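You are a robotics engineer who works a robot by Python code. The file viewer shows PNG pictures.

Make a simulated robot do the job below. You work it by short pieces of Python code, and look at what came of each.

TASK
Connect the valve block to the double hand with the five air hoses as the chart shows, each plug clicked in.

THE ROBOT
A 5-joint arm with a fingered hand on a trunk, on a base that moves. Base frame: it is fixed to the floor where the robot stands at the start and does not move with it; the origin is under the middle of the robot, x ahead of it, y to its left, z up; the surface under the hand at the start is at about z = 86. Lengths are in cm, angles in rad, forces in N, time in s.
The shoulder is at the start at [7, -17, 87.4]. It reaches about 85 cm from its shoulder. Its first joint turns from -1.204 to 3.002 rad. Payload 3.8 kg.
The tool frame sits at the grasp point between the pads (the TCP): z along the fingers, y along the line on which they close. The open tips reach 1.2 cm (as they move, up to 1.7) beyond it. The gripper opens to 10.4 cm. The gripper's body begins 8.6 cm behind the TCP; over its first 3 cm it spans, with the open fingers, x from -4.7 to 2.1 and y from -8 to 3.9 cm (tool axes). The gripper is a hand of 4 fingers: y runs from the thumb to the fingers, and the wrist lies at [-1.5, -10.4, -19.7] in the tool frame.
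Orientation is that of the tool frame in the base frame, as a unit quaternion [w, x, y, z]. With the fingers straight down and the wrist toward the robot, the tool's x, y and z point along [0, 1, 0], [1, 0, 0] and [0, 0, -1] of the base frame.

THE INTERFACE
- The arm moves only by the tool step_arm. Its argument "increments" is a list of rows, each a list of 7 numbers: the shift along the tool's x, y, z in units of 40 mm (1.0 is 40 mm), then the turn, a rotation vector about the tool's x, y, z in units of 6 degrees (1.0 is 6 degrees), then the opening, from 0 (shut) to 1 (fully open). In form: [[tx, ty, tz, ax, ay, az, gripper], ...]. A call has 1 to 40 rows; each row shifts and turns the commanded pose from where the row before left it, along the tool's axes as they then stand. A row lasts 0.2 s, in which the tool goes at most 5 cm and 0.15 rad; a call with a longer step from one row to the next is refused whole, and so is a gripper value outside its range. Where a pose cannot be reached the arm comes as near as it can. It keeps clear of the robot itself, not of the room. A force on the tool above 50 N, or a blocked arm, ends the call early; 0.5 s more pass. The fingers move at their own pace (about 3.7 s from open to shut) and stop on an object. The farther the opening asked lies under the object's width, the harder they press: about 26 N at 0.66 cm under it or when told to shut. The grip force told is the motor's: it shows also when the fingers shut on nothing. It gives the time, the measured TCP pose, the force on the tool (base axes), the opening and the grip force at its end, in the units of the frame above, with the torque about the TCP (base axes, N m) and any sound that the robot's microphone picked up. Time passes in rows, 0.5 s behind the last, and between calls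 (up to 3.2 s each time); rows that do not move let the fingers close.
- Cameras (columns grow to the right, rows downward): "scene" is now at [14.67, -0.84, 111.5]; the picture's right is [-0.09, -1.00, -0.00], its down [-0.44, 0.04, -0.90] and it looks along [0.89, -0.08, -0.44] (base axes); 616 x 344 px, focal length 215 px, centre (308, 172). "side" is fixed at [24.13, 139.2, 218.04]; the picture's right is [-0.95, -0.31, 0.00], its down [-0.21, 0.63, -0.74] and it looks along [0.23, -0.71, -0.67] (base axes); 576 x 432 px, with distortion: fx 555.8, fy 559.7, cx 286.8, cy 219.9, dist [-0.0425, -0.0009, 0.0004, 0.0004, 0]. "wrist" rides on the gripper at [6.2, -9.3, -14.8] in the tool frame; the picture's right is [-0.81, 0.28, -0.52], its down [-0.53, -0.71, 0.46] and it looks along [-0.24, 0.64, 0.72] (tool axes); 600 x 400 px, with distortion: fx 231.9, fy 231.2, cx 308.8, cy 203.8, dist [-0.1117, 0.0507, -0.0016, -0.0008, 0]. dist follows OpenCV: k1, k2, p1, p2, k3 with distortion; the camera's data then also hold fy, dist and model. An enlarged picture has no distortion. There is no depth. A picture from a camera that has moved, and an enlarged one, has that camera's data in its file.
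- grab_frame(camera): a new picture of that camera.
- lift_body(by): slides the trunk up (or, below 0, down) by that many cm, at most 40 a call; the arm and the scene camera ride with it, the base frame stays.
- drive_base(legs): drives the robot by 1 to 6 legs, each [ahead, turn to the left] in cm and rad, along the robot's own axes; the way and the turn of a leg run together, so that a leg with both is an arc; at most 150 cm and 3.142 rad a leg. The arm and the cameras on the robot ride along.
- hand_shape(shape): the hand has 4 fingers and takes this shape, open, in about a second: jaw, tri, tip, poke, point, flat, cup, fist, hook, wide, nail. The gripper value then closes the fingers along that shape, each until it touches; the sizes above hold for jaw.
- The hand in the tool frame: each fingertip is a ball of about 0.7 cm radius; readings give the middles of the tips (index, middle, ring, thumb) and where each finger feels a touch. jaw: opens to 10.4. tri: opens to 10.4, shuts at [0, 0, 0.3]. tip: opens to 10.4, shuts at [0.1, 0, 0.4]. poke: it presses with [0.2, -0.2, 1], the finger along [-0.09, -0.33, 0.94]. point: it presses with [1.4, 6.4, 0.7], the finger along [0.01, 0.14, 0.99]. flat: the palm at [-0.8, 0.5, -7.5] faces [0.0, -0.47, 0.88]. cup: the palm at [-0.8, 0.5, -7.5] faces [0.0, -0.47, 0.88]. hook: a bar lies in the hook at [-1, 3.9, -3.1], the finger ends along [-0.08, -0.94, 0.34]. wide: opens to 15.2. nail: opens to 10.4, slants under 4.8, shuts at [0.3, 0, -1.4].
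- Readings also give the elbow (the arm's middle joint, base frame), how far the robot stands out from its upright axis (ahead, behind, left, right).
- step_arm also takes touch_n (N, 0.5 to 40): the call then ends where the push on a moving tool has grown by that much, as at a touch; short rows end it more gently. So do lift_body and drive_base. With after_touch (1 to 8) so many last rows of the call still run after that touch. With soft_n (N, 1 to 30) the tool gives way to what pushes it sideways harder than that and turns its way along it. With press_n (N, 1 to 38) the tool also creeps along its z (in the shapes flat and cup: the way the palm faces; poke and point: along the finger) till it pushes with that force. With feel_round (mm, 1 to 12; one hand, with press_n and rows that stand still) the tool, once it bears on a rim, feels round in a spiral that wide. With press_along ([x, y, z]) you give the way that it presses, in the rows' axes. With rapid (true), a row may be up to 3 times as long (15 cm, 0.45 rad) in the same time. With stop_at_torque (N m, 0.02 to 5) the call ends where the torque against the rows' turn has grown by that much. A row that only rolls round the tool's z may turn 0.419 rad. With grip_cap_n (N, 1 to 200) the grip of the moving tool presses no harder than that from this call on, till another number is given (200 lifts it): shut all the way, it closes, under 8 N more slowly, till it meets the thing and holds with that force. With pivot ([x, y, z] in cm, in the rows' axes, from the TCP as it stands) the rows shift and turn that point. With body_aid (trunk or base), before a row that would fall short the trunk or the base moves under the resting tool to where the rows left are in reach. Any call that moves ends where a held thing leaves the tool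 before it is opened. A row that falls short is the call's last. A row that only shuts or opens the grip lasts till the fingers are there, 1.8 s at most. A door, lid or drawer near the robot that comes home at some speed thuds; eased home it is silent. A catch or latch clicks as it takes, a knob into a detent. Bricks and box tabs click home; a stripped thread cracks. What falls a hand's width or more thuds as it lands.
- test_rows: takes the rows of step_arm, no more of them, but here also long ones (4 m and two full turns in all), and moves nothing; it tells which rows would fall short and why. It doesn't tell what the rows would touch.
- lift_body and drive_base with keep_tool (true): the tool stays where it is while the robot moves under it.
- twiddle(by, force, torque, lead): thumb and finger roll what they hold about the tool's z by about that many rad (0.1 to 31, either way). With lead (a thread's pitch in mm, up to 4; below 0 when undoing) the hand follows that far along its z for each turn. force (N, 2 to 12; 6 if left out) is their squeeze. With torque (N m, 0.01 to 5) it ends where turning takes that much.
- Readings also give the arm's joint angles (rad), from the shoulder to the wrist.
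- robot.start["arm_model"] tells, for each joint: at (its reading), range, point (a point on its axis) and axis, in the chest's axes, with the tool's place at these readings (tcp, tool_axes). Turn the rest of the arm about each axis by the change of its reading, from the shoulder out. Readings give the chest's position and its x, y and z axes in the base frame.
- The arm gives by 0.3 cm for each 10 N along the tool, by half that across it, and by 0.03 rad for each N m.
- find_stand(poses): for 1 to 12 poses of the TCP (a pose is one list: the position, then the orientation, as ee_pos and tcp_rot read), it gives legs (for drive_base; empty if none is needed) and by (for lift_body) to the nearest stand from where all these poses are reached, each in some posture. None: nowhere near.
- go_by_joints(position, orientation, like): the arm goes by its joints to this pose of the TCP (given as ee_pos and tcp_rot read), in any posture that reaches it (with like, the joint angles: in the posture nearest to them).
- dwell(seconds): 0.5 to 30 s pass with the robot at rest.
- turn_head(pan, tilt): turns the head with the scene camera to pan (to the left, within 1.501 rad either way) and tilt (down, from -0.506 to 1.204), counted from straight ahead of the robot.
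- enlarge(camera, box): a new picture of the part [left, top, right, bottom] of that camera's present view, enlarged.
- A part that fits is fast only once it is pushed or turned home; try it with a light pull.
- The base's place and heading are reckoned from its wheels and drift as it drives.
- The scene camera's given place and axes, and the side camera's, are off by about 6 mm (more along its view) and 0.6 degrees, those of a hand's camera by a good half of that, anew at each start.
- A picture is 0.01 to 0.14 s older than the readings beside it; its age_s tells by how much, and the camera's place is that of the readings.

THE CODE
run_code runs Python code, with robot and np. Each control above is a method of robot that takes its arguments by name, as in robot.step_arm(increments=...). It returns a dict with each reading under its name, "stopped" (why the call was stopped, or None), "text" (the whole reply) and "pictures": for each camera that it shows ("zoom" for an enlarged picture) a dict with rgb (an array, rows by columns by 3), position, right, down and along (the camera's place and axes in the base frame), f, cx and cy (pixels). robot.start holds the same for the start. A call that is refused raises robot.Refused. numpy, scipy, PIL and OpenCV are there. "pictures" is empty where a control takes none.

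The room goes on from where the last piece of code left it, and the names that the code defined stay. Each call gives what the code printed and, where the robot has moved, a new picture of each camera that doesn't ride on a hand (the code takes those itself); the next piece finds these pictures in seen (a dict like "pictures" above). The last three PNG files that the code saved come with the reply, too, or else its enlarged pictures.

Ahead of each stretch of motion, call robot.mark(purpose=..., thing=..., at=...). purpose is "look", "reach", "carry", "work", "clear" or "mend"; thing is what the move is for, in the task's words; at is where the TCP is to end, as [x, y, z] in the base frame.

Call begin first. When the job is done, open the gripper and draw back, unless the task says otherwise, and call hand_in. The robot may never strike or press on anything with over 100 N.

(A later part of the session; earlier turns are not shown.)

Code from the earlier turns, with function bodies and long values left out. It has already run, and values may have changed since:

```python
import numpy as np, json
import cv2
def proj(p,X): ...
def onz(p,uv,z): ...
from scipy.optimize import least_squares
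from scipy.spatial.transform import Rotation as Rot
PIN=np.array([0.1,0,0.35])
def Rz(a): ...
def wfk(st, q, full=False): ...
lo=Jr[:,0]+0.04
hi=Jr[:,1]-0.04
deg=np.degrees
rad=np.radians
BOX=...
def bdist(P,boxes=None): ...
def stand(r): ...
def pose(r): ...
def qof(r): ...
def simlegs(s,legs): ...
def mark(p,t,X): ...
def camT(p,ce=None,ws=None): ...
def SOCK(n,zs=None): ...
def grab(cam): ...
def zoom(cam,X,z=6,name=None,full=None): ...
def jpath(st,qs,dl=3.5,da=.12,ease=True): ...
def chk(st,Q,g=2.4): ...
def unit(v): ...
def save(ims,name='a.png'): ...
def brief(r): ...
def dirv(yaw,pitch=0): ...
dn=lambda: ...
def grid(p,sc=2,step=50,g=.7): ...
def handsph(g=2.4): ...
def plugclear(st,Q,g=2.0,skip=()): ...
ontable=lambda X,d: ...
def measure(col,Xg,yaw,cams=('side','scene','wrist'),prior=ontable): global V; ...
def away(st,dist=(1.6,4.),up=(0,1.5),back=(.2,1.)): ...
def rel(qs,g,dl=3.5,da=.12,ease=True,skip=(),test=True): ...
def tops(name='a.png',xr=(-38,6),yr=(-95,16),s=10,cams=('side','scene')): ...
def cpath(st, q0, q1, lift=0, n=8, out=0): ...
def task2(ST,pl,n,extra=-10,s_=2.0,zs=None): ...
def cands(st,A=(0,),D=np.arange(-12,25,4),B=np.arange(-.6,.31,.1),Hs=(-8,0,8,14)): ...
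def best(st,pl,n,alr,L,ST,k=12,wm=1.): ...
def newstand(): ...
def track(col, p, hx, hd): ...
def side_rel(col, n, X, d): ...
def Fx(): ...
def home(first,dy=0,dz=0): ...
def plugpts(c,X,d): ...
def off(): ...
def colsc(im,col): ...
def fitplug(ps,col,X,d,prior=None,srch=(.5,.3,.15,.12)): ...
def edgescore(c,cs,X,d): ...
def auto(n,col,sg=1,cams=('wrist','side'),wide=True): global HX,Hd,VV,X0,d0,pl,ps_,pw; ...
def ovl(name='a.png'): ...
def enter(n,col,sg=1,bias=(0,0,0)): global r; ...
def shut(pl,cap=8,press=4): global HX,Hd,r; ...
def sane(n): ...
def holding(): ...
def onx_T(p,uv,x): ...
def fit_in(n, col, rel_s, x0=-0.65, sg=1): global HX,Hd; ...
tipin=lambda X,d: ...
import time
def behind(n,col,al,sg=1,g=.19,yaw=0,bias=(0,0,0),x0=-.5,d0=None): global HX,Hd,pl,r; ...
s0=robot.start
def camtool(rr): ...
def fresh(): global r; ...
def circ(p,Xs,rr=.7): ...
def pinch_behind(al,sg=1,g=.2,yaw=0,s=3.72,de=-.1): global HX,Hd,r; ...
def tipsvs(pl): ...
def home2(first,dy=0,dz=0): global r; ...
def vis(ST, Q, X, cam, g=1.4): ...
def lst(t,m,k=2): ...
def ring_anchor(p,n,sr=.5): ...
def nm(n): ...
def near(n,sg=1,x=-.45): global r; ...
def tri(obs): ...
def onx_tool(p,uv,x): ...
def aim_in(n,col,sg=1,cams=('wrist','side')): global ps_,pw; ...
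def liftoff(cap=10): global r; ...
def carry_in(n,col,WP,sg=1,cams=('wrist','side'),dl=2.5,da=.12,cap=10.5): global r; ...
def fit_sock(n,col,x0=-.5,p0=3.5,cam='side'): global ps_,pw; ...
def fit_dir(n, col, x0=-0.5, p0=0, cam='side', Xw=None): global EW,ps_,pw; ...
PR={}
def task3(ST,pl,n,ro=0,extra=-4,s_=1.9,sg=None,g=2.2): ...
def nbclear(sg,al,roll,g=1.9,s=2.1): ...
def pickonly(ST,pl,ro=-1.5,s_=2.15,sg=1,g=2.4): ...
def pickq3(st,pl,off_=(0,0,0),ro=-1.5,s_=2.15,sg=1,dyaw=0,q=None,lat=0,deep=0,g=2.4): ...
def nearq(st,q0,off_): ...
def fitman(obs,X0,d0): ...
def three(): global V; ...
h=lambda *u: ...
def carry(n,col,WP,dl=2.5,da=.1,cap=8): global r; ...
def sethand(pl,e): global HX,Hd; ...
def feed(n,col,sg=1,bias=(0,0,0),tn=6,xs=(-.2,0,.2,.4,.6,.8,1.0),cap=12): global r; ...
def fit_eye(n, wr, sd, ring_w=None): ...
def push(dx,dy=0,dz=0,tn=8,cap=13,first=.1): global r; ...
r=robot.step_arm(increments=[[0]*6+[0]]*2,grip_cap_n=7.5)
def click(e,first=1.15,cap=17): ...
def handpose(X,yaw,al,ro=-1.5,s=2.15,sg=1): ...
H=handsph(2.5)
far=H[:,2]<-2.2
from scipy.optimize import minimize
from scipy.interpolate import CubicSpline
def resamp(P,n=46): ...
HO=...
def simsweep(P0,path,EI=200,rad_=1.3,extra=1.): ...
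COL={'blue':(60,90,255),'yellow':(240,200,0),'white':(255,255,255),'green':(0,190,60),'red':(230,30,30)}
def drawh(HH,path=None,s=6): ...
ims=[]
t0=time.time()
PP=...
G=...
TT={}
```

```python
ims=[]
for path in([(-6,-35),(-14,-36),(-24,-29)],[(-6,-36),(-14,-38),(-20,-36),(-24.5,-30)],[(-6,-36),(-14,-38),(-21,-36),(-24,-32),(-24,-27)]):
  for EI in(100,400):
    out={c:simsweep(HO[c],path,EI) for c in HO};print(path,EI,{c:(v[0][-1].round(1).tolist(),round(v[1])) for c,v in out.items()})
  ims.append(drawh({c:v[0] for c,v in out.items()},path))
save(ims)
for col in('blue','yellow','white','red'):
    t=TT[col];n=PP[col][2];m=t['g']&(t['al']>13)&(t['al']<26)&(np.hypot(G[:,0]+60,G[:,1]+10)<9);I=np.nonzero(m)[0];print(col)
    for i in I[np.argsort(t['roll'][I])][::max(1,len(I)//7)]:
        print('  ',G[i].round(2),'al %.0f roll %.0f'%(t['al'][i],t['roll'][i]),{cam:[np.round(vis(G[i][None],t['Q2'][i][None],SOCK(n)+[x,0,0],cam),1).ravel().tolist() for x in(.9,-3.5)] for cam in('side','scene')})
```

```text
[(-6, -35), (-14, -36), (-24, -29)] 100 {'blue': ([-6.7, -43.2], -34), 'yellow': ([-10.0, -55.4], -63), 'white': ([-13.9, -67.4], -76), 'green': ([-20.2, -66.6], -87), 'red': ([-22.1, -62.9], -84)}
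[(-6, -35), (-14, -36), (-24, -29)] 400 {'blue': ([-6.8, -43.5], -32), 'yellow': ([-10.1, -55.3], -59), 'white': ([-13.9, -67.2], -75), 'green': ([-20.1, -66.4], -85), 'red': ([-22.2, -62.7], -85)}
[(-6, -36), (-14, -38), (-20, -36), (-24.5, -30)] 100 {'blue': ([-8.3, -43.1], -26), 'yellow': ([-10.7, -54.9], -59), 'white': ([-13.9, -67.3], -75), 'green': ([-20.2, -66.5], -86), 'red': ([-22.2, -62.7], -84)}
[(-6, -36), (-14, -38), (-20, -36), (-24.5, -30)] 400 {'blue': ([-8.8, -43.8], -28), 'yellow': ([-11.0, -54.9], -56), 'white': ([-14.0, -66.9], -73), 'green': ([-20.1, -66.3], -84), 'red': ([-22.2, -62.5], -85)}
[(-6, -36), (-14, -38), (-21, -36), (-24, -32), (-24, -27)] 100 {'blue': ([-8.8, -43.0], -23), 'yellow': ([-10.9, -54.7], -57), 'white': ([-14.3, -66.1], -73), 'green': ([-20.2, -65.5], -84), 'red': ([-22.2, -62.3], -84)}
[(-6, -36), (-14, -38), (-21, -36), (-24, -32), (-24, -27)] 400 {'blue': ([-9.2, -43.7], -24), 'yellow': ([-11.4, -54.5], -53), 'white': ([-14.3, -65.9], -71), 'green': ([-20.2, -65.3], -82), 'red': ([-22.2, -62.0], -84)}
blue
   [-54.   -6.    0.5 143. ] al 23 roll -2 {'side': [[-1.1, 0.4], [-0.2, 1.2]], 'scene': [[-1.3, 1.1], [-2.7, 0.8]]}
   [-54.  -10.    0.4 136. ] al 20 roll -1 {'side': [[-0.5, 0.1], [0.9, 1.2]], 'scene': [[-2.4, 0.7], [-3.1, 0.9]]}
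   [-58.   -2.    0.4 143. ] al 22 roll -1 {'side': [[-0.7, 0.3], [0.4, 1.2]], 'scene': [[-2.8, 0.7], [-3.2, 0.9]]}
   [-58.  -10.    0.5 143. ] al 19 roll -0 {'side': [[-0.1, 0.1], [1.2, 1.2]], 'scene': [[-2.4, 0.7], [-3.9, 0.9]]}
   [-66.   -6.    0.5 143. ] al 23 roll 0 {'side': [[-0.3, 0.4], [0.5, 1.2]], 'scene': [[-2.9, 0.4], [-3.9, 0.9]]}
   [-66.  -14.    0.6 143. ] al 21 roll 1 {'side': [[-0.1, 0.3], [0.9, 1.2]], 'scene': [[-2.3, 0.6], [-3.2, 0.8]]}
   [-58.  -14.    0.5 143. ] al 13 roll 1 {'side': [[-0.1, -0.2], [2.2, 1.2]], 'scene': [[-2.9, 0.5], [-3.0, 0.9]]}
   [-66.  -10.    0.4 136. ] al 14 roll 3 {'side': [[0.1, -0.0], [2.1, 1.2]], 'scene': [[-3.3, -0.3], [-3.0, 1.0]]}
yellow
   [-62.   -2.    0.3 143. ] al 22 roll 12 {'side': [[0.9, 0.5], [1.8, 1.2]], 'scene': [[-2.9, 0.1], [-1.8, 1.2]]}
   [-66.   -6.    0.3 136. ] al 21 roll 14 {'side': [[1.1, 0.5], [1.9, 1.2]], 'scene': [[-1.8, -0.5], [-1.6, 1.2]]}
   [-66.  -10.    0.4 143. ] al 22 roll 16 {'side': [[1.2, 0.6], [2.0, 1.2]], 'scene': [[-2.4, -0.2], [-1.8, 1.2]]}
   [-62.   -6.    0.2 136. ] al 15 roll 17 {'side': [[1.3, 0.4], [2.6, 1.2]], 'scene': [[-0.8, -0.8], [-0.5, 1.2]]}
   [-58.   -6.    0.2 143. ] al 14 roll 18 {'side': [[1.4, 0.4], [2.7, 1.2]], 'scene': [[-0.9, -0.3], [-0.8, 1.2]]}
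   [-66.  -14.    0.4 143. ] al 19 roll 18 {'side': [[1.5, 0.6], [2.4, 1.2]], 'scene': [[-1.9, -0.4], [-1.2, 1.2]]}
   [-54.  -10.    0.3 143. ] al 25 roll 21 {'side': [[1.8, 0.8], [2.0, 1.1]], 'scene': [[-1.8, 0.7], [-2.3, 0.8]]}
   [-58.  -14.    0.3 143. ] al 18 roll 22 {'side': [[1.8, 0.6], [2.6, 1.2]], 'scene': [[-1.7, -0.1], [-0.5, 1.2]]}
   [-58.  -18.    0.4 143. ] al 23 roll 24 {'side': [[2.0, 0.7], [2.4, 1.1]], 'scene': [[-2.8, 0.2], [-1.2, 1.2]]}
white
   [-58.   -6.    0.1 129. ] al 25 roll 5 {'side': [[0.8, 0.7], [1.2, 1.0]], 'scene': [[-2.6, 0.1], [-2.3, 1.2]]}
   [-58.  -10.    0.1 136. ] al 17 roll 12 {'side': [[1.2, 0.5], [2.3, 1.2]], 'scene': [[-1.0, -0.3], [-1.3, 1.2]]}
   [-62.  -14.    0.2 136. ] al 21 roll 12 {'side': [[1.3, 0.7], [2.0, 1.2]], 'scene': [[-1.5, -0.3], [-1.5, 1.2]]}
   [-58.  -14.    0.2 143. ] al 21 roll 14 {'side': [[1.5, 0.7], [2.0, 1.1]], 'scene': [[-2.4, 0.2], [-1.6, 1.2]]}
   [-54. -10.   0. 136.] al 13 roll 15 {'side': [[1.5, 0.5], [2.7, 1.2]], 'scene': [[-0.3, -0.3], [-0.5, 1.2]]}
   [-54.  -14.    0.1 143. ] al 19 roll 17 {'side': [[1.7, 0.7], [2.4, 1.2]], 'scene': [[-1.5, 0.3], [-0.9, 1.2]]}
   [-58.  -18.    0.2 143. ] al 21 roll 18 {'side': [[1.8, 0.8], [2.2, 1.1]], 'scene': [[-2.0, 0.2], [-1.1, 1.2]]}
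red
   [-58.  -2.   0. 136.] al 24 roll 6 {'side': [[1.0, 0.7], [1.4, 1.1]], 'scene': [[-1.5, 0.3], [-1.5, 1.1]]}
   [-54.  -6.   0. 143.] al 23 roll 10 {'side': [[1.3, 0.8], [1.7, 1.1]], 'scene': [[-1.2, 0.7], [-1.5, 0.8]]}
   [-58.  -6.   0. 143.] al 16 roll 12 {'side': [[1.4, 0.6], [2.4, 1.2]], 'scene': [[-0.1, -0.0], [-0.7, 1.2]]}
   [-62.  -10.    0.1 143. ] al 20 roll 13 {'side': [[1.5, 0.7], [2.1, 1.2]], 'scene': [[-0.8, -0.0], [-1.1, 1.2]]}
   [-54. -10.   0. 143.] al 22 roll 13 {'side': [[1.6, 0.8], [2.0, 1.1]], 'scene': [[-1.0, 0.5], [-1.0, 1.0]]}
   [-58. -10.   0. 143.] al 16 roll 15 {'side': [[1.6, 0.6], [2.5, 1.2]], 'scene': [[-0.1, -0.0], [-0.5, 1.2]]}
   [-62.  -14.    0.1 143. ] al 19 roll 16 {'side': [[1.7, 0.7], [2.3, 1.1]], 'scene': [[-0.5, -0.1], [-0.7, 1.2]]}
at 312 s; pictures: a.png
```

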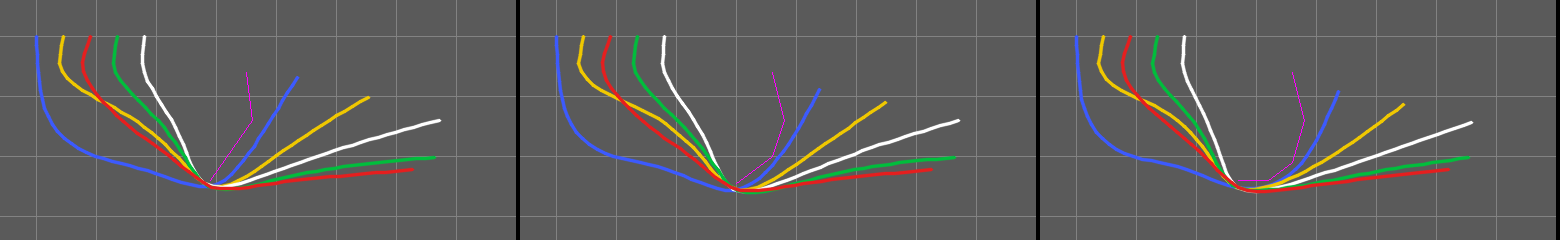

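```python
st=stand(r)
def softq(st,X,Rw,q0,wq=2):
    so=least_squares(lambda v:(lambda p,R:np.r_[20*(p+R@PIN-np.array(X)),Rot.from_matrix(R@Rw.T).as_rotvec()*[20,20,5],wq*(v-q0)])(*wfk(st,v)),np.clip(q0,lo+1e-3,hi-1e-3),bounds=(lo,hi-[0,0,.1,0,0]));return so.x
lo[3]=-1.9
Rw=handpose((0,0),0,20,-6)[1];SP,_=resamp([(-6,-36),(-14,-38),(-21,-37),(-24.5,-33.8)],8);q=qof(r);QS=[]
for x,y in SP:
    q=softq(st,(x,y,86.95),Rw,q);QS.append(q);R=wfk(st,q)[1];print(round(x,1),round(y,1),q,'z',R[:,2],'y',R[:,1],chk(st,[q],0.1))
lo[3]=-1.967
qa=away(st,dist=(1.5,3.2),up=(0,.5),back=(.2,1.));q_up=nearq(st,QS[0],[0,0,3.5]);q_dn=nearq(st,QS[0],[0,0,.5])
qs=qa+cpath(st,qa[-1],q_up,lift=1.5,n=4,out=1)+[q_dn];rows=rel(qs,.2,skip=('5',));Q=jpath(st,[qof(r)]+qs);print(np.array([wfk(st,q)[0] for q in Q]).round(1))
```

```text
-6.0 -36.0 [ 0.188  0.619  0.994 -1.169  2.115] z [ 0.332  0.126 -0.935] y [ 0.032 -0.992 -0.123] [0.16, 2.43, 5.33]
-8.7 -36.9 [ 0.081  0.633  1.124 -1.24   2.205] z [ 0.342  0.092 -0.935] y [-0.009 -0.995 -0.101] [0.17, 2.48, 7.54]
-11.5 -37.6 [-0.024  0.646  1.244 -1.295  2.289] z [ 0.351  0.065 -0.934] y [-0.036 -0.996 -0.083] [0.19, 2.52, 8.22]
-14.4 -38.0 [-0.132  0.659  1.362 -1.328  2.356] z [ 0.358  0.054 -0.932] y [-0.036 -0.997 -0.072] [0.2, 2.54, 8.18]
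-17.3 -38.0 [-0.239  0.669  1.475 -1.345  2.41 ] z [ 0.36   0.059 -0.931] y [-0.018 -0.997 -0.071] [0.2, 2.54, 8.16]
-20.1 -37.4 [-0.329  0.67   1.577 -1.362  2.452] z [ 0.355  0.076 -0.932] y [-0.001 -0.997 -0.082] [0.19, 2.52, 8.18]
-22.6 -36.0 [-0.385  0.653  1.664 -1.397  2.478] z [ 0.342  0.098 -0.935] y [ 0.001 -0.995 -0.104] [0.17, 2.47, 8.25]
-24.5 -33.8 [-0.401  0.615  1.73  -1.449  2.482] z [ 0.323  0.124 -0.938] y [-0.012 -0.991 -0.135] [0.15, 2.4, 8.37]
10 rows; clear [0.55, 2.0, 5.49] {'4': 1.89} every row is in reach
[[ -2.6 -18.3  92.8]
 [ -3.3 -18.9  94.9]
 [ -4.2 -21.5  95.4]
 [ -5.2 -24.4  94.9]
 [ -5.8 -27.4  94.5]
 [ -6.2 -30.3  93.5]
 [ -6.  -33.2  92.4]
 [ -6.2 -35.9  90.9]
 [ -6.2 -36.4  88.8]
 [ -6.2 -36.   87.7]]
at 312 s; pictures: scene, side
```

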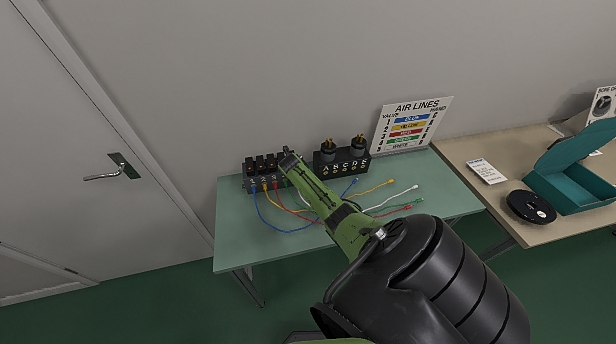

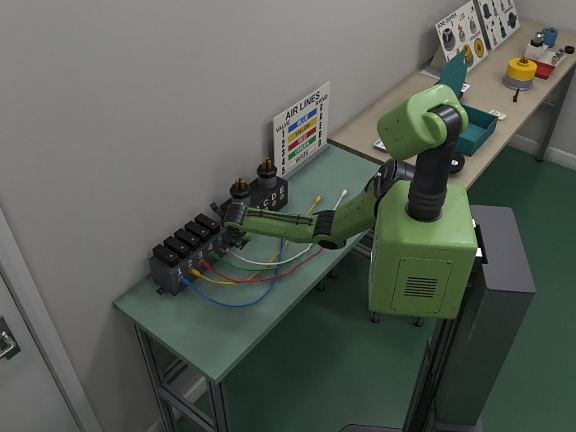

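```python
mark('clear','white air hose plug',wfk(st,qa[-1])[0])
r=robot.step_arm(increments=[[0]*6+[.2]]);fresh();brief(r)
rows=rel(qs,.2,dl=2.2,skip=('5',),test=False)
for w_ in rows[4:]:w_[6]=0.
mark('reach','blue and yellow air hoses',wfk(st,QS[0])[0])
r=robot.step_arm(increments=rows,grip_cap_n=8);fresh();brief(r)
r=robot.step_arm(increments=rel([nearq(st,QS[0],[0,0,-.05])],0,dl=.25,ease=False,test=False),touch_n=3);fresh();brief(r)
z0=(pose(r)[0]+pose(r)[1]@PIN)[2];assert 86.6<z0<87.3
mark('work','blue and yellow air hoses',wfk(st,QS[-1])[0])
QS2=[nearq(st,q,[0,0,z0-86.95]) for q in QS[1:]]
r=robot.step_arm(increments=rel(QS2,0,dl=1.,test=False),press_n=2,press_along=dn());fresh();brief(r)
tops(xr=(-34,6),yr=(-80,6),s=13)
```

```text
settled by [0.14  0.211 0.031]
stop  | pinch [ -2.461 -17.653  91.473] q [ 0.401  0.424  1.093 -1.347  2.153] h 143.44 F [ 0.2 -0.3 -0.8] gap 2.25 grip 0.0 {'mean force': [0.55, -0.55, -0.6]}
14 rows; clear [0.71, 1.97, 5.55] {'4': 1.57} 
settled by [-0.029  0.144 -0.107]
stop  | pinch [ -6.296 -36.149  87.439] q [ 0.174  0.626  1.024 -1.191  2.118] h 143.44 F [-0.4 -0.  -0.1] gap 0.0 grip 3.1 {}
3 rows; clear [0.19, 2.48, 5.34] {} 
settled by [ 0.021  0.111 -0.09 ]
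stop  | pinch [ -6.02  -35.949  86.926] q [ 0.19   0.618  0.988 -1.159  2.112] h 143.44 F [ 0.   1.2 -0.5] gap 0.0 grip 2.3 {}
23 rows; clear [0.19, 2.48, 5.54] {} 
settled by [-0.118  0.193 -0.11 ]
stop  | pinch [-24.745 -33.861  86.773] q [-0.396  0.609  1.724 -1.452  2.475] h 143.44 F [ 1.7 -0.3  3.8] gap 0.0 grip 8.2 {}
at 324 s; pictures: scene, side, a.png
```

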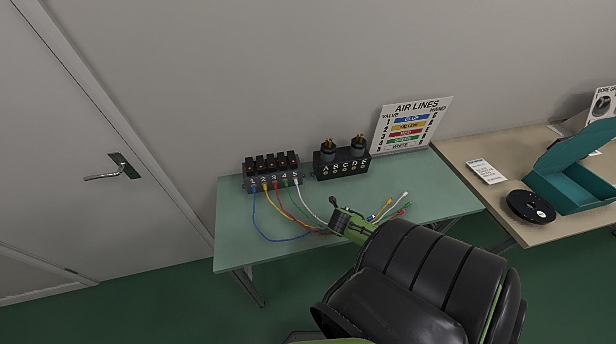

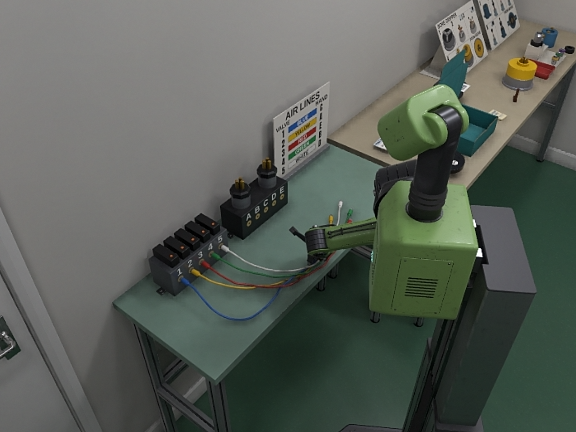

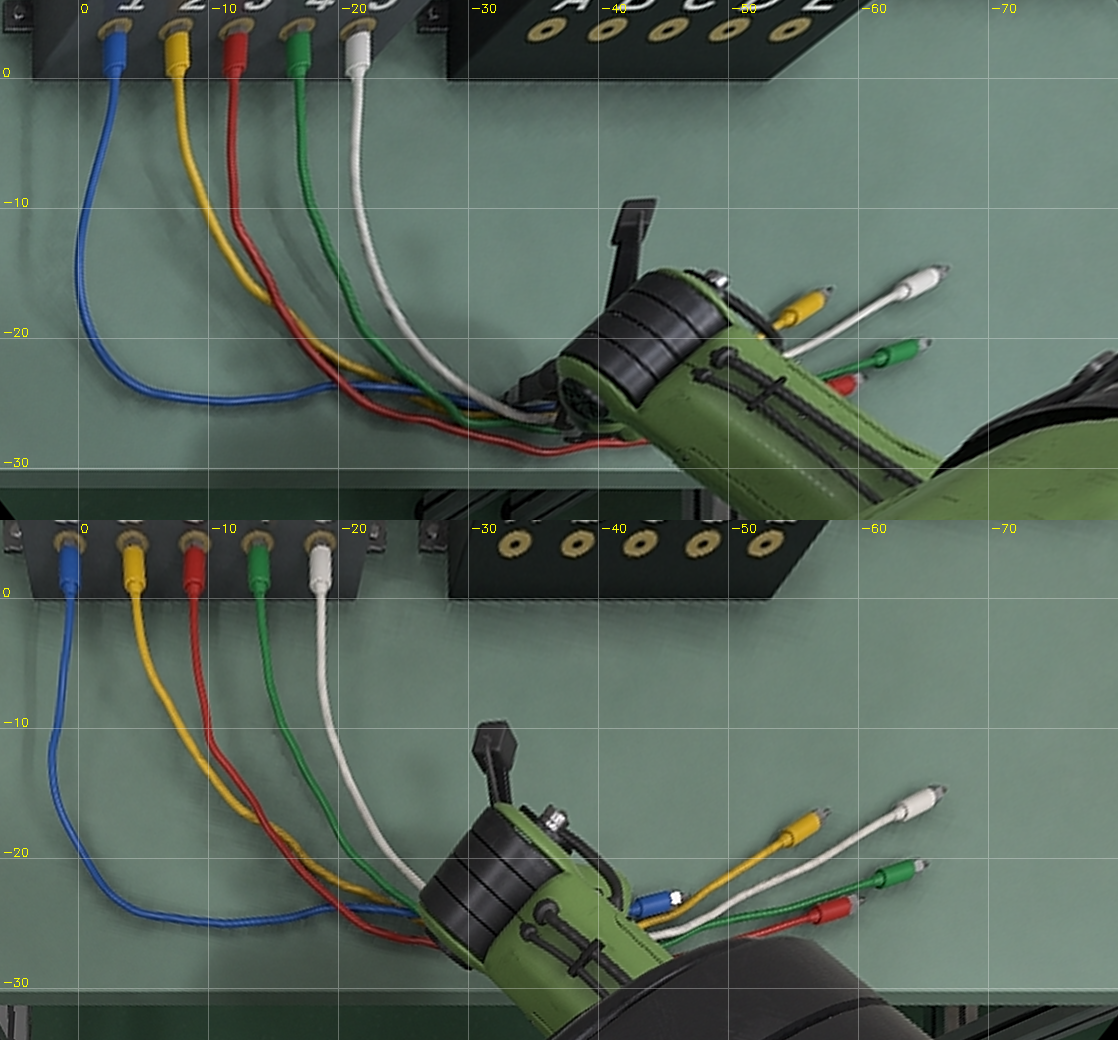

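```python
a_=zoom('scene',[-23,-48,86.5],8);b_=zoom('wrist',[-23,-44,86.5],2.2);save([a_['rgb']]);save([b_['rgb']],'b.png')
for col,Xg,yaw in(('blue',(-23.2,-46.2),-78),('yellow',(-16.8,-56.8),-55),('white',(-15.2,-65.8),-62),('green',(-20.7,-64.7),-72),('red',(-23.5,-59.6),-77)):
    Vs=[zoom('scene',np.r_[Xg,86.8],8)];PR[col]=fitplug(Vs,col,np.r_[Xg,86.78],dirv(yaw),prior=ontable,srch=(.7,.4,.25,.15,.12))
```

```text
plug [-23.254 -45.744  86.78 ] yaw -75.3 pitch -0.0 inliers [25] of [26]
plug [-16.987 -56.828  86.78 ] yaw -56.6 pitch -0.0 inliers [36] of [37]
plug [-15.233 -65.672  86.78 ] yaw -62.8 pitch 0.0 inliers [34] of [37]
plug [-20.812 -64.227  86.78 ] yaw -72.1 pitch -0.0 inliers [35] of [37]
plug [-23.584 -59.353  86.78 ] yaw -72.5 pitch -0.0 inliers [35] of [37]
at 324 s; pictures: a.png, b.png
```

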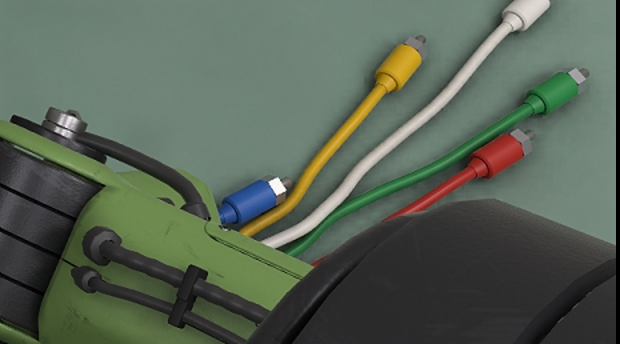

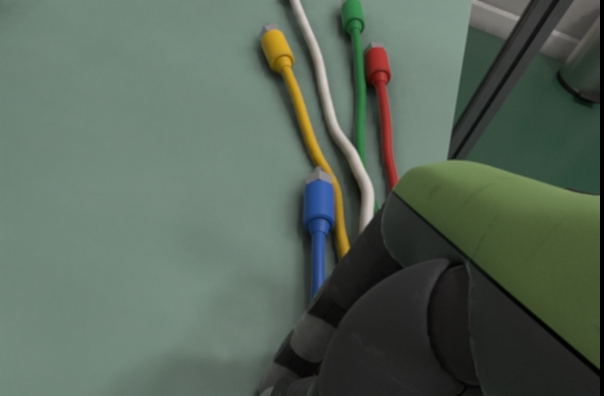

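```python
TGT={'yellow':'A','blue':'C','green':'B','white':'D','red':'E'}
G=np.array(np.meshgrid(np.arange(-79,-50,3.),np.arange(-21,7,3.),np.arange(-.2,.75,.075),np.array([129,136,143.4,148.4]),indexing='ij')).reshape(4,-1).T;print(len(G))
lo[2]=.62;TT={}
for col,n in TGT.items():
    t=TT[col]=task3(G,PR[col],n,-1.5,s_=2.15,sg=1);m=t['g']&(t['al']>13)&(t['al']<22);print(col,m.sum())
    for i in np.nonzero(m)[0][np.argsort((.4*np.abs(t['roll']-14)+np.abs(t['al']-17)+.3*np.abs(G[:,1]+7)+.1*np.abs(G[:,0]+68)+.15*np.abs(G[:,3]-143.4))[m])[:8]]:print('  ',G[i].round(2),'al %.0f roll %.0f'%(t['al'][i],t['roll'][i]),t['Q'][i].round(2),t['Q2'][i].round(2),[round(float(c[i]),1) for c in t['c1']+t['c2']])
lo[2]=.3
```

```text
5200
yellow 122
   [-70.    -6.     0.25 136.  ] al 17 roll 18 [ 0.4   0.66  0.89 -1.72  2.51] [ 0.53  0.42  1.17 -1.52  1.78] [0.0, 2.5, 8.5, 1.4, 1.6, 4.6]
   [-70.    -3.     0.25 136.  ] al 17 roll 16 [ 0.45  0.69  0.76 -1.64  2.46] [ 0.53  0.46  1.15 -1.49  1.76] [0.0, 2.5, 8.4, 1.4, 1.6, 4.5]
   [-61.    -6.     0.18 143.4 ] al 17 roll 20 [ 0.18  0.58  1.03 -1.63  2.61] [ 0.27  0.34  1.37 -1.44  1.84] [0.0, 2.5, 8.4, 1.4, 1.6, 4.6]
   [-58.    0.    0.1 143.4] al 17 roll 17 [ 0.21  0.61  0.93 -1.53  2.51] [ 0.23  0.38  1.4  -1.42  1.76] [0.0, 2.5, 8.4, 1.4, 1.6, 4.5]
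   [-58.    3.    0.1 143.4] al 17 roll 15 [ 0.27  0.64  0.79 -1.43  2.47] [ 0.23  0.42  1.36 -1.38  1.75] [0.0, 2.5, 8.4, 1.4, 1.6, 4.6]
   [-73.    -6.     0.33 136.  ] al 19 roll 16 [ 0.46  0.7   0.73 -1.63  2.54] [ 0.55  0.48  1.08 -1.45  1.83] [0.0, 2.5, 8.2, 1.4, 1.7, 4.9]
   [-61.    -6.     0.25 148.4 ] al 18 roll 19 [ 0.2   0.57  0.75 -1.41  2.67] [ 0.21  0.38  1.24 -1.27  1.93] [0.0, 2.5, 8.3, 1.4, 1.7, 4.8]
   [-61.    -9.     0.25 148.4 ] al 17 roll 21 [ 0.17  0.54  0.85 -1.5   2.69] [ 0.23  0.34  1.24 -1.31  1.92] [0.0, 2.5, 8.4, 1.4, 1.6, 4.5]
blue 30
   [-64.    -3.     0.18 148.4 ] al 16 roll 15 [ 0.27  0.42  0.85 -1.69  2.92] [ 0.47  0.45  0.76 -1.04  1.7 ] [0.0, 2.5, 8.5, 1.4, 1.6, 3.2]
   [-64.     0.     0.18 148.4 ] al 17 roll 13 [ 0.3   0.45  0.76 -1.63  2.9 ] [ 0.49  0.49  0.69 -0.96  1.69] [0.0, 2.5, 8.4, 1.4, 1.6, 3.3]
   [-67.     0.     0.18 143.4 ] al 18 roll 12 [ 0.32  0.48  0.91 -1.79  2.88] [ 0.55  0.51  0.77 -1.08  1.67] [0.0, 2.5, 8.3, 1.4, 1.7, 3.5]
   [-70.    -3.     0.25 143.4 ] al 20 roll 13 [ 0.35  0.48  0.85 -1.79  2.95] [ 0.57  0.52  0.71 -1.05  1.74] [0.0, 2.5, 8.2, 1.4, 1.7, 3.9]
   [-58.    0.    0.1 148.4] al 17 roll 12 [ 0.12  0.43  1.05 -1.73  2.91] [ 0.28  0.46  1.05 -1.11  1.72] [0.0, 2.5, 8.4, 1.4, 1.6, 3.3]
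   [-64.    -6.     0.18 148.4 ] al 14 roll 16 [ 0.26  0.38  0.91 -1.75  2.94] [ 0.47  0.42  0.81 -1.11  1.7 ] [0.0, 2.5, 8.7, 1.4, 1.5, 2.9]
   [-64.    3.    0.1 143.4] al 16 roll 12 [ 0.31  0.49  0.94 -1.78  2.8 ] [ 0.55  0.49  0.8  -1.11  1.59] [0.0, 2.5, 8.5, 1.4, 1.6, 3.0]
   [-58.   -3.    0.1 148.4] al 15 roll 15 [ 0.11  0.39  1.11 -1.78  2.92] [ 0.29  0.42  1.08 -1.18  1.7 ] [0.0, 2.5, 8.6, 1.4, 1.5, 3.0]
green 69
   [-61.    -3.     0.03 136.  ] al 17 roll 19 [ 0.43  0.65  0.85 -1.74  2.54] [ 0.42  0.34  1.4  -1.58  1.63] [0.0, 2.5, 8.5, 1.4, 1.6, 3.6]
   [-64.   -3.    0.1 136. ] al 19 roll 16 [ 0.48  0.69  0.72 -1.67  2.57] [ 0.43  0.4   1.34 -1.52  1.7 ] [0.0, 2.5, 8.3, 1.4, 1.7, 3.9]
   [-61.   -9.    0.1 143.4] al 18 roll 22 [ 0.33  0.57  0.79 -1.62  2.71] [ 0.32  0.3   1.31 -1.4   1.77] [0.0, 2.5, 8.3, 1.4, 1.7, 4.0]
   [-52.     0.    -0.05 143.4 ] al 18 roll 17 [ 0.31  0.62  0.76 -1.49  2.56] [ 0.17  0.34  1.5  -1.4   1.65] [0.0, 2.5, 8.4, 1.4, 1.6, 3.7]
   [-61.    -6.     0.03 136.  ] al 18 roll 21 [ 0.36  0.62  1.01 -1.83  2.6 ] [ 0.41  0.3   1.44 -1.6   1.66] [0.0, 2.5, 8.4, 1.4, 1.6, 3.9]
   [-52.    -6.    -0.05 143.4 ] al 18 roll 23 [ 0.17  0.56  1.06 -1.68  2.66] [ 0.16  0.25  1.56 -1.46  1.67] [0.0, 2.5, 8.4, 1.4, 1.7, 4.0]
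   [-52.     3.    -0.12 136.  ] al 17 roll 16 [ 0.36  0.67  0.94 -1.68  2.44] [ 0.28  0.34  1.62 -1.6   1.54] [0.0, 2.5, 8.4, 1.4, 1.6, 3.6]
   [-58.    -6.     0.03 143.4 ] al 15 roll 22 [ 0.37  0.57  0.74 -1.59  2.6 ] [ 0.32  0.28  1.33 -1.44  1.66] [0.0, 2.5, 8.7, 1.4, 1.5, 3.3]
white 64
   [-52.    -6.     0.03 143.4 ] al 16 roll 12 [ 0.25  0.61  0.89 -1.53  2.52] [ 0.12  0.46  1.49 -1.38  1.72] [0.0, 2.5, 7.4, 1.4, 1.6, 3.9]
   [-52.   -9.    0.1 148.4] al 16 roll 14 [ 0.22  0.57  0.73 -1.4   2.61] [ 0.06  0.44  1.39 -1.26  1.81] [0.0, 2.5, 7.4, 1.4, 1.6, 4.4]
   [-52.    -9.     0.03 143.4 ] al 16 roll 14 [ 0.2   0.58  1.   -1.62  2.55] [ 0.12  0.41  1.53 -1.44  1.71] [0.0, 2.5, 7.3, 1.4, 1.5, 4.3]
   [-64.   -12.     0.18 136.  ] al 17 roll 13 [ 0.4   0.65  0.92 -1.76  2.55] [ 0.37  0.48  1.38 -1.55  1.75] [0.0, 2.5, 7.5, 1.4, 1.6, 4.3]
   [-64.    -9.     0.18 136.  ] al 17 roll 10 [ 0.46  0.68  0.77 -1.67  2.5 ] [ 0.38  0.52  1.33 -1.52  1.72] [0.0, 2.5, 7.4, 1.4, 1.6, 3.6]
   [-55.  -12.    0.1 143.4] al 18 roll 15 [ 0.18  0.57  1.03 -1.65  2.64] [ 0.12  0.42  1.51 -1.42  1.81] [0.0, 2.5, 7.5, 1.4, 1.7, 4.7]
   [-52.    -6.    -0.05 136.  ] al 16 roll 12 [ 0.25  0.63  1.19 -1.8   2.44] [ 0.22  0.43  1.66 -1.62  1.6 ] [0.0, 2.5, 7.4, 1.4, 1.6, 4.0]
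   [-55.   -9.    0.1 143.4] al 19 roll 13 [ 0.21  0.6   0.93 -1.57  2.63] [ 0.11  0.47  1.49 -1.36  1.82] [0.0, 2.5, 7.7, 1.4, 1.7, 4.7]
red 76
   [-64.   -9.    0.1 143.4] al 17 roll 14 [ 0.28  0.51  0.95 -1.75  2.76] [ 0.5   0.45  0.9  -1.17  1.62] [0.0, 2.5, 8.5, 1.4, 1.6, 3.5]
   [-58.    -9.     0.03 143.4 ] al 17 roll 13 [ 0.12  0.49  1.2  -1.82  2.78] [ 0.33  0.43  1.21 -1.28  1.64] [0.0, 2.5, 8.4, 1.4, 1.6, 3.6]
   [-64.   -6.    0.1 143.4] al 17 roll 12 [ 0.31  0.55  0.85 -1.67  2.73] [ 0.52  0.49  0.83 -1.1   1.61] [0.0, 2.5, 8.4, 1.4, 1.6, 3.8]
   [-64.   -3.    0.1 143.4] al 17 roll 11 [ 0.38  0.58  0.69 -1.58  2.68] [ 0.58  0.52  0.7  -1.02  1.57] [0.0, 2.5, 8.4, 1.4, 1.6, 3.8]
   [-67.   -12.     0.18 143.4 ] al 19 roll 14 [ 0.29  0.51  0.93 -1.76  2.84] [ 0.51  0.47  0.87 -1.14  1.7 ] [0.0, 2.5, 8.3, 1.4, 1.7, 4.0]
   [-64.    -9.     0.18 148.4 ] al 18 roll 13 [ 0.31  0.51  0.66 -1.51  2.82] [ 0.48  0.49  0.71 -0.96  1.71] [0.0, 2.5, 8.3, 1.4, 1.7, 3.9]
   [-64.   -12.     0.18 148.4 ] al 18 roll 15 [ 0.27  0.48  0.78 -1.6   2.86] [ 0.45  0.45  0.79 -1.03  1.73] [0.0, 2.5, 8.4, 1.4, 1.6, 3.7]
   [-67.   -15.     0.18 143.4 ] al 17 roll 16 [ 0.27  0.47  1.   -1.83  2.86] [ 0.51  0.44  0.91 -1.21  1.71] [0.0, 2.5, 8.4, 1.4, 1.6, 3.6]
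at 324 s; pictures: none, as the robot has not moved
```

```python
Hh=np.array([136,139,141,143.4,146,148.4])
G=np.array(np.meshgrid(np.arange(-68,-53,2.),np.arange(-9,5,2.),np.arange(0,.28,.035),Hh,indexing='ij')).reshape(4,-1).T;print(len(G))
lo[2]=.62;C={}
for col,n in TGT.items():
    t=TT[col]=task3(G,PR[col],n,-1.5,s_=2.15,sg=1)
    C[col]=np.where(t['g'],((t['al']-17.5)/3)**2+np.maximum(t['roll']-17,0)*(col=='green')*.5+np.maximum(.12-t['mg'],0)*15,30).reshape(-1,len(Hh))
lo[2]=.3
tot=sum(c.min(1) for c in C.values())
for i in np.argsort(tot)[:6]:
    print(round(tot[i],1),G[i*len(Hh)][:3].round(2),{col:(float(Hh[C[col][i].argmin()]),round(TT[col]['al'][i*len(Hh)+C[col][i].argmin()]),round(TT[col]['roll'][i*len(Hh)+C[col][i].argmin()])) for col in C})
tot=sum(c.ravel() for c in C.values())
for i in np.argsort(tot)[:8]:
    print(round(tot[i],1),G[i].round(2),{col:(bool(TT[col]['g'][i]),round(TT[col]['al'][i]),round(TT[col]['roll'][i]),round(float(TT[col]['mg'][i]),2)) for col in C})
```

```text
2688
5.2 [-58.    -3.     0.07] {'yellow': (139.0, 17, 20), 'blue': (148.4, 13, 16), 'green': (143.4, 20, 18), 'white': (136.0, 19, 7), 'red': (148.4, 18, 10)}
5.6 [-54.  -1.   0.] {'yellow': (139.0, 17, 20), 'blue': (148.4, 11, 16), 'green': (143.4, 20, 17), 'white': (136.0, 20, 6), 'red': (148.4, 18, 9)}
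6.1 [-54.    -3.     0.04] {'yellow': (141.0, 17, 21), 'blue': (148.4, 13, 15), 'green': (146.0, 20, 19), 'white': (141.0, 16, 9), 'red': (148.4, 21, 9)}
6.4 [-60.    -5.     0.11] {'yellow': (139.0, 16, 21), 'blue': (148.4, 13, 17), 'green': (143.4, 20, 19), 'white': (136.0, 19, 8), 'red': (148.4, 18, 11)}
6.7 [-54.   1.   0.] {'yellow': (139.0, 19, 18), 'blue': (146.0, 15, 13), 'green': (141.0, 24, 15), 'white': (136.0, 18, 5), 'red': (148.4, 17, 8)}
6.9 [-56.    -3.     0.04] {'yellow': (139.0, 16, 21), 'blue': (148.4, 11, 16), 'green': (143.4, 21, 18), 'white': (136.0, 20, 7), 'red': (148.4, 18, 10)}
46.6 [-54.    -5.     0.07 148.4 ] {'yellow': (True, 10, 23, 0.29), 'blue': (True, 14, 16, 0.05), 'green': (True, 20, 20, 0.03), 'white': (False, 13, 10, 0.0), 'red': (True, 23, 10, 0.1)}
51.0 [-54.    -7.     0.04 143.4 ] {'yellow': (True, 10, 25, 0.21), 'blue': (False, 13, 16, 0.0), 'green': (True, 23, 22, 0.19), 'white': (True, 11, 13, 0.11), 'red': (True, 24, 10, 0.09)}
51.4 [-54.    -7.     0.04 141.  ] {'yellow': (True, 13, 25, 0.14), 'blue': (False, 14, 15, 0.0), 'green': (True, 26, 22, 0.15), 'white': (True, 17, 12, 0.34), 'red': (True, 26, 9, 0.06)}
51.5 [-54.    -9.     0.07 146.  ] {'yellow': (True, 10, 26, 0.26), 'blue': (False, 12, 18, 0.0), 'green': (True, 23, 23, 0.14), 'white': (True, 12, 14, 0.07), 'red': (True, 23, 11, 0.06)}
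51.8 [-54.    -9.     0.04 143.4 ] {'yellow': (True, 8, 27, 0.16), 'blue': (False, 11, 18, 0.0), 'green': (True, 22, 24, 0.18), 'white': (True, 12, 15, 0.23), 'red': (True, 22, 11, 0.09)}
52.0 [-56.    -9.     0.07 143.4 ] {'yellow': (True, 10, 26, 0.18), 'blue': (False, 12, 17, 0.0), 'green': (True, 23, 23, 0.16), 'white': (True, 12, 14, 0.11), 'red': (True, 23, 11, 0.07)}
54.0 [-56.    -7.     0.07 141.  ] {'yellow': (True, 14, 24, 0.16), 'blue': (False, 16, 14, 0.0), 'green': (True, 27, 21, 0.13), 'white': (True, 17, 11, 0.26), 'red': (True, 27, 9, 0.04)}
54.2 [-54.    -5.     0.04 141.  ] {'yellow': (True, 15, 23, 0.19), 'blue': (False, 16, 13, 0.0), 'green': (True, 27, 20, 0.16), 'white': (True, 17, 10, 0.26), 'red': (True, 27, 7, 0.06)}
at 324 s; pictures: none, as the robot has not moved
```

```python
print(s0['stands out'],r['stands out'])
a_=zoom('scene',[-26,13,10],4);b_=grab('side');save([grid(a_,1),b_['rgb']]);print(proj(camT(a_),[[-26,13,0],[-26,13,40],[-20,13,0],[-26,7,0]]))
```

```text
[66.4, 27.2, 30.9, 30.9] [34.8, 27.2, 30.9, 50.4]
[[318.512 196.616]
 [271.536 133.957]
 [315.122 156.439]
 [355.097 186.792]]
at 324 s; pictures: a.png
```

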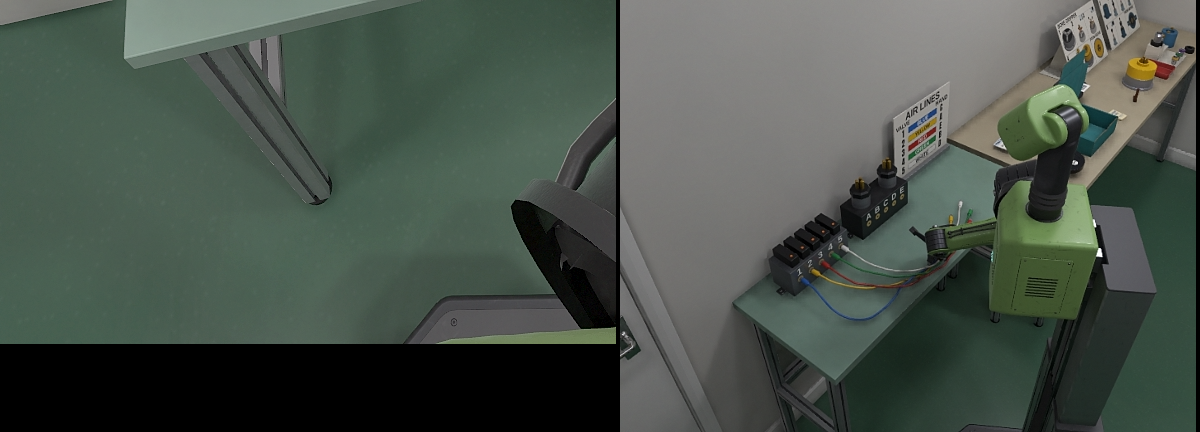

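```python
c=camT(a_);print('foot',onz(c,(316,189),1.),onz(c,(316,205),0.));st=stand(r)
for z in(12,18,25):
    for uv in((440,296),(555,296),(402,343)):
        X=onz(c,uv,z);print(z,(Rz(st[2]).T@(X-[st[0],st[1],0])).round(1),end=' ')
    print()
```

```text
foot [-25.034  13.166   1.   ] [-27.09  13.51   0.  ]
12 [ 26.5 -10.7  12. ] 12 [ 14.8 -22.3  12. ] 12 [26.3 -3.5 12. ] 
18 [ 25.8 -10.5  18. ] 18 [ 14.6 -21.6  18. ] 18 [25.7 -3.6 18. ] 
25 [ 25.1 -10.3  25. ] 25 [ 14.4 -20.9  25. ] 25 [25.  -3.7 25. ]
at 324 s; pictures: none, as the robot has not moved
```

```python
st=stand(r);legs=[[14.4,-.435]];tg=np.r_[simlegs(st,legs),139.];print(tg)
lo[2]=.6;t=task3(tg[None],PR['yellow'],'A',-1.5,s_=2.15,sg=1);lo[2]=.3;print(t['g'],t['al'],t['roll'],t['Q'],t['Q2'])
qh=nearq(tg,t['Q'][0],[0,0,3]);q1=nearq(st,qof(r),[1.2,0,1.]);q2=nearq(st,qof(r),[2.8,0,4])
qs=[q1,q2]+cpath(st,q2,qh,lift=1,n=3);rows=rel(qs,.22,dl=2.5)
for w_ in rows[:3]:w_[6]=0.
print([chk(np.r_[simlegs(st,[[14.4*f,-.435*f]]),st[3]],[qh]) for f in(0,.33,.66,1)])
mark('reach','yellow air hose plug',wfk(tg,qh)[0])
r=robot.step_arm(increments=rows);brief(r)
r=robot.drive_base(legs=legs);fresh();brief(r);newstand();tops(xr=(-34,6),yr=(-80,6),s=13)
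```

```text
[-59.526  -4.379   0.122 139.   ]
[ True] [20.21] [19.804] [[ 0.115  0.616  1.252 -1.757  2.607]] [[ 0.24   0.351  1.555 -1.542  1.824]]
9 rows; clear [0.44, 2.76, 8.81] {} every row is in reach
[[7.48, 9.95, 10.55], [7.48, 9.95, 9.94], [7.48, 9.95, 10.24], [7.48, 9.95, 11.22]]
stop  | pinch [-14.133 -37.87   94.16 ] q [ 0.105  0.649  1.347 -1.852  2.599] h 143.44 F [-0.  -0.2  0. ] gap 2.38 grip 0.0 {}
settled by [-0.025  0.017 -0.097]
stop  | pinch [-18.269 -55.176  94.224] q [ 0.104  0.647  1.346 -1.853  2.611] h 143.32 F [-1.1 -0.2 -0.7] gap 2.38 grip 0.0 {}
cost 48.2 298 ZS 91.62 W [90.241 40.358 -0.346]
stand [-59.465  -4.173   0.121 143.32 ] [('scene', '12345'), ('scene', 'ABCD')]
at 328 s; pictures: scene, side, a.png
```

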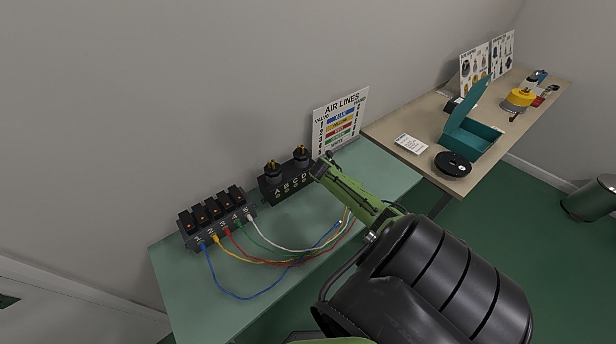

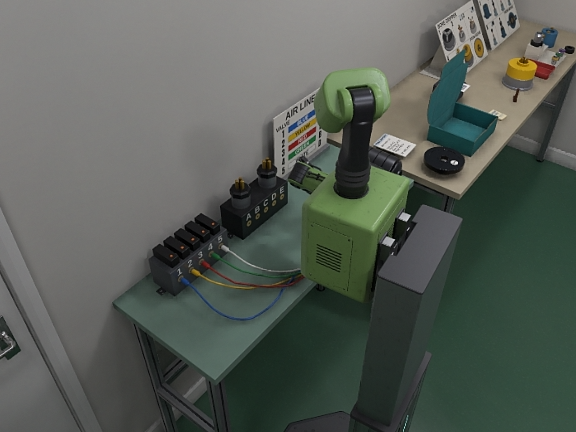

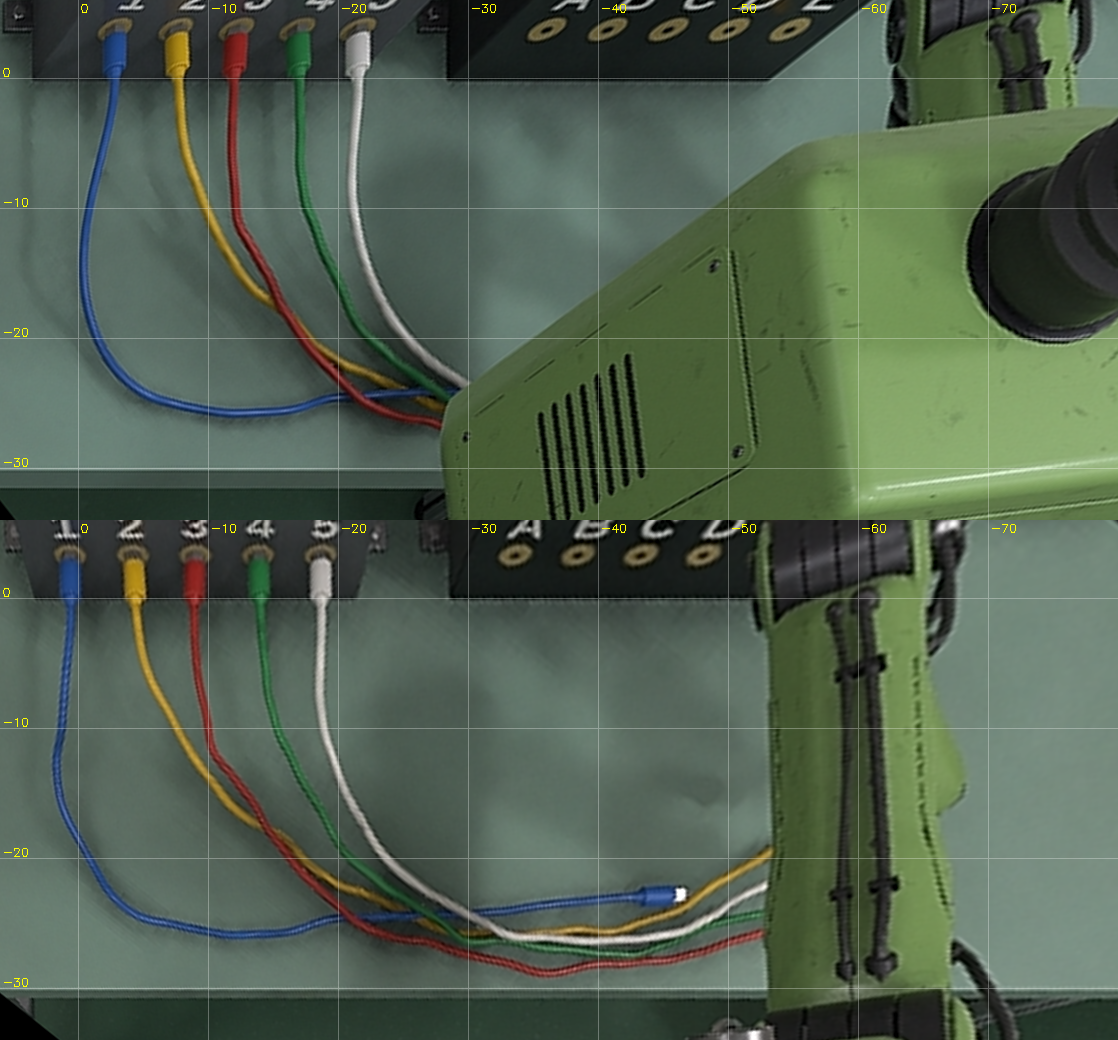

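```python
pl=measure('yellow',PR['yellow'][0],-56.6,cams=('wrist',));st=stand(r)
def options(pl,n,hs=(0,),ros=(-1.5,),dys=(0,)):
    st=stand(r);lo[2]=.55
    for dh in hs:
        for ro in ros:
            for dy in dys:
                s2=st+[0,0,0,dh];t=task3(s2[None],(pl[0],Rz(rad(dy))@pl[1]),n,ro,s_=2.15,sg=1);print(dh,ro,dy,t['g'],'al',t['al'].round(1),'roll',t['roll'].round(1),t['Q'].round(2),t['Q2'].round(2),plugclear(s2,t['Q2'],2.1))
    lo[2]=.3
options(pl,'A',hs=(0,-3),dys=(-2,0,2))
save([zoom('wrist',pl[0]-2*pl[1],2.5)['rgb']],'b.png')
```

```text
plug [-17.454 -56.866  86.78 ] yaw -57.5 pitch 0.0 inliers [21] of [21]
0 -1.5 -2 [ True] al [15.7] roll [20.4] [[ 0.22  0.57  0.99 -1.64  2.58]] [[ 0.28  0.33  1.37 -1.46  1.77]] {}
0 -1.5 0 [ True] al [15.6] roll [20.4] [[ 0.2   0.57  1.01 -1.63  2.55]] [[ 0.28  0.33  1.37 -1.46  1.76]] {}
0 -1.5 2 [ True] al [15.5] roll [20.4] [[ 0.18  0.58  1.04 -1.62  2.53]] [[ 0.28  0.33  1.37 -1.46  1.76]] {}
-3 -1.5 -2 [ True] al [19.6] roll [19.9] [[ 0.14  0.6   1.17 -1.73  2.63]] [[ 0.24  0.35  1.51 -1.51  1.82]] {}
-3 -1.5 0 [ True] al [19.6] roll [19.9] [[ 0.12  0.61  1.2  -1.72  2.61]] [[ 0.24  0.35  1.51 -1.51  1.82]] {}
-3 -1.5 2 [ True] al [19.5] roll [19.9] [[ 0.1   0.61  1.22 -1.71  2.59]] [[ 0.24  0.35  1.51 -1.51  1.82]] {}
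at 328 s; pictures: a.png, b.png
```

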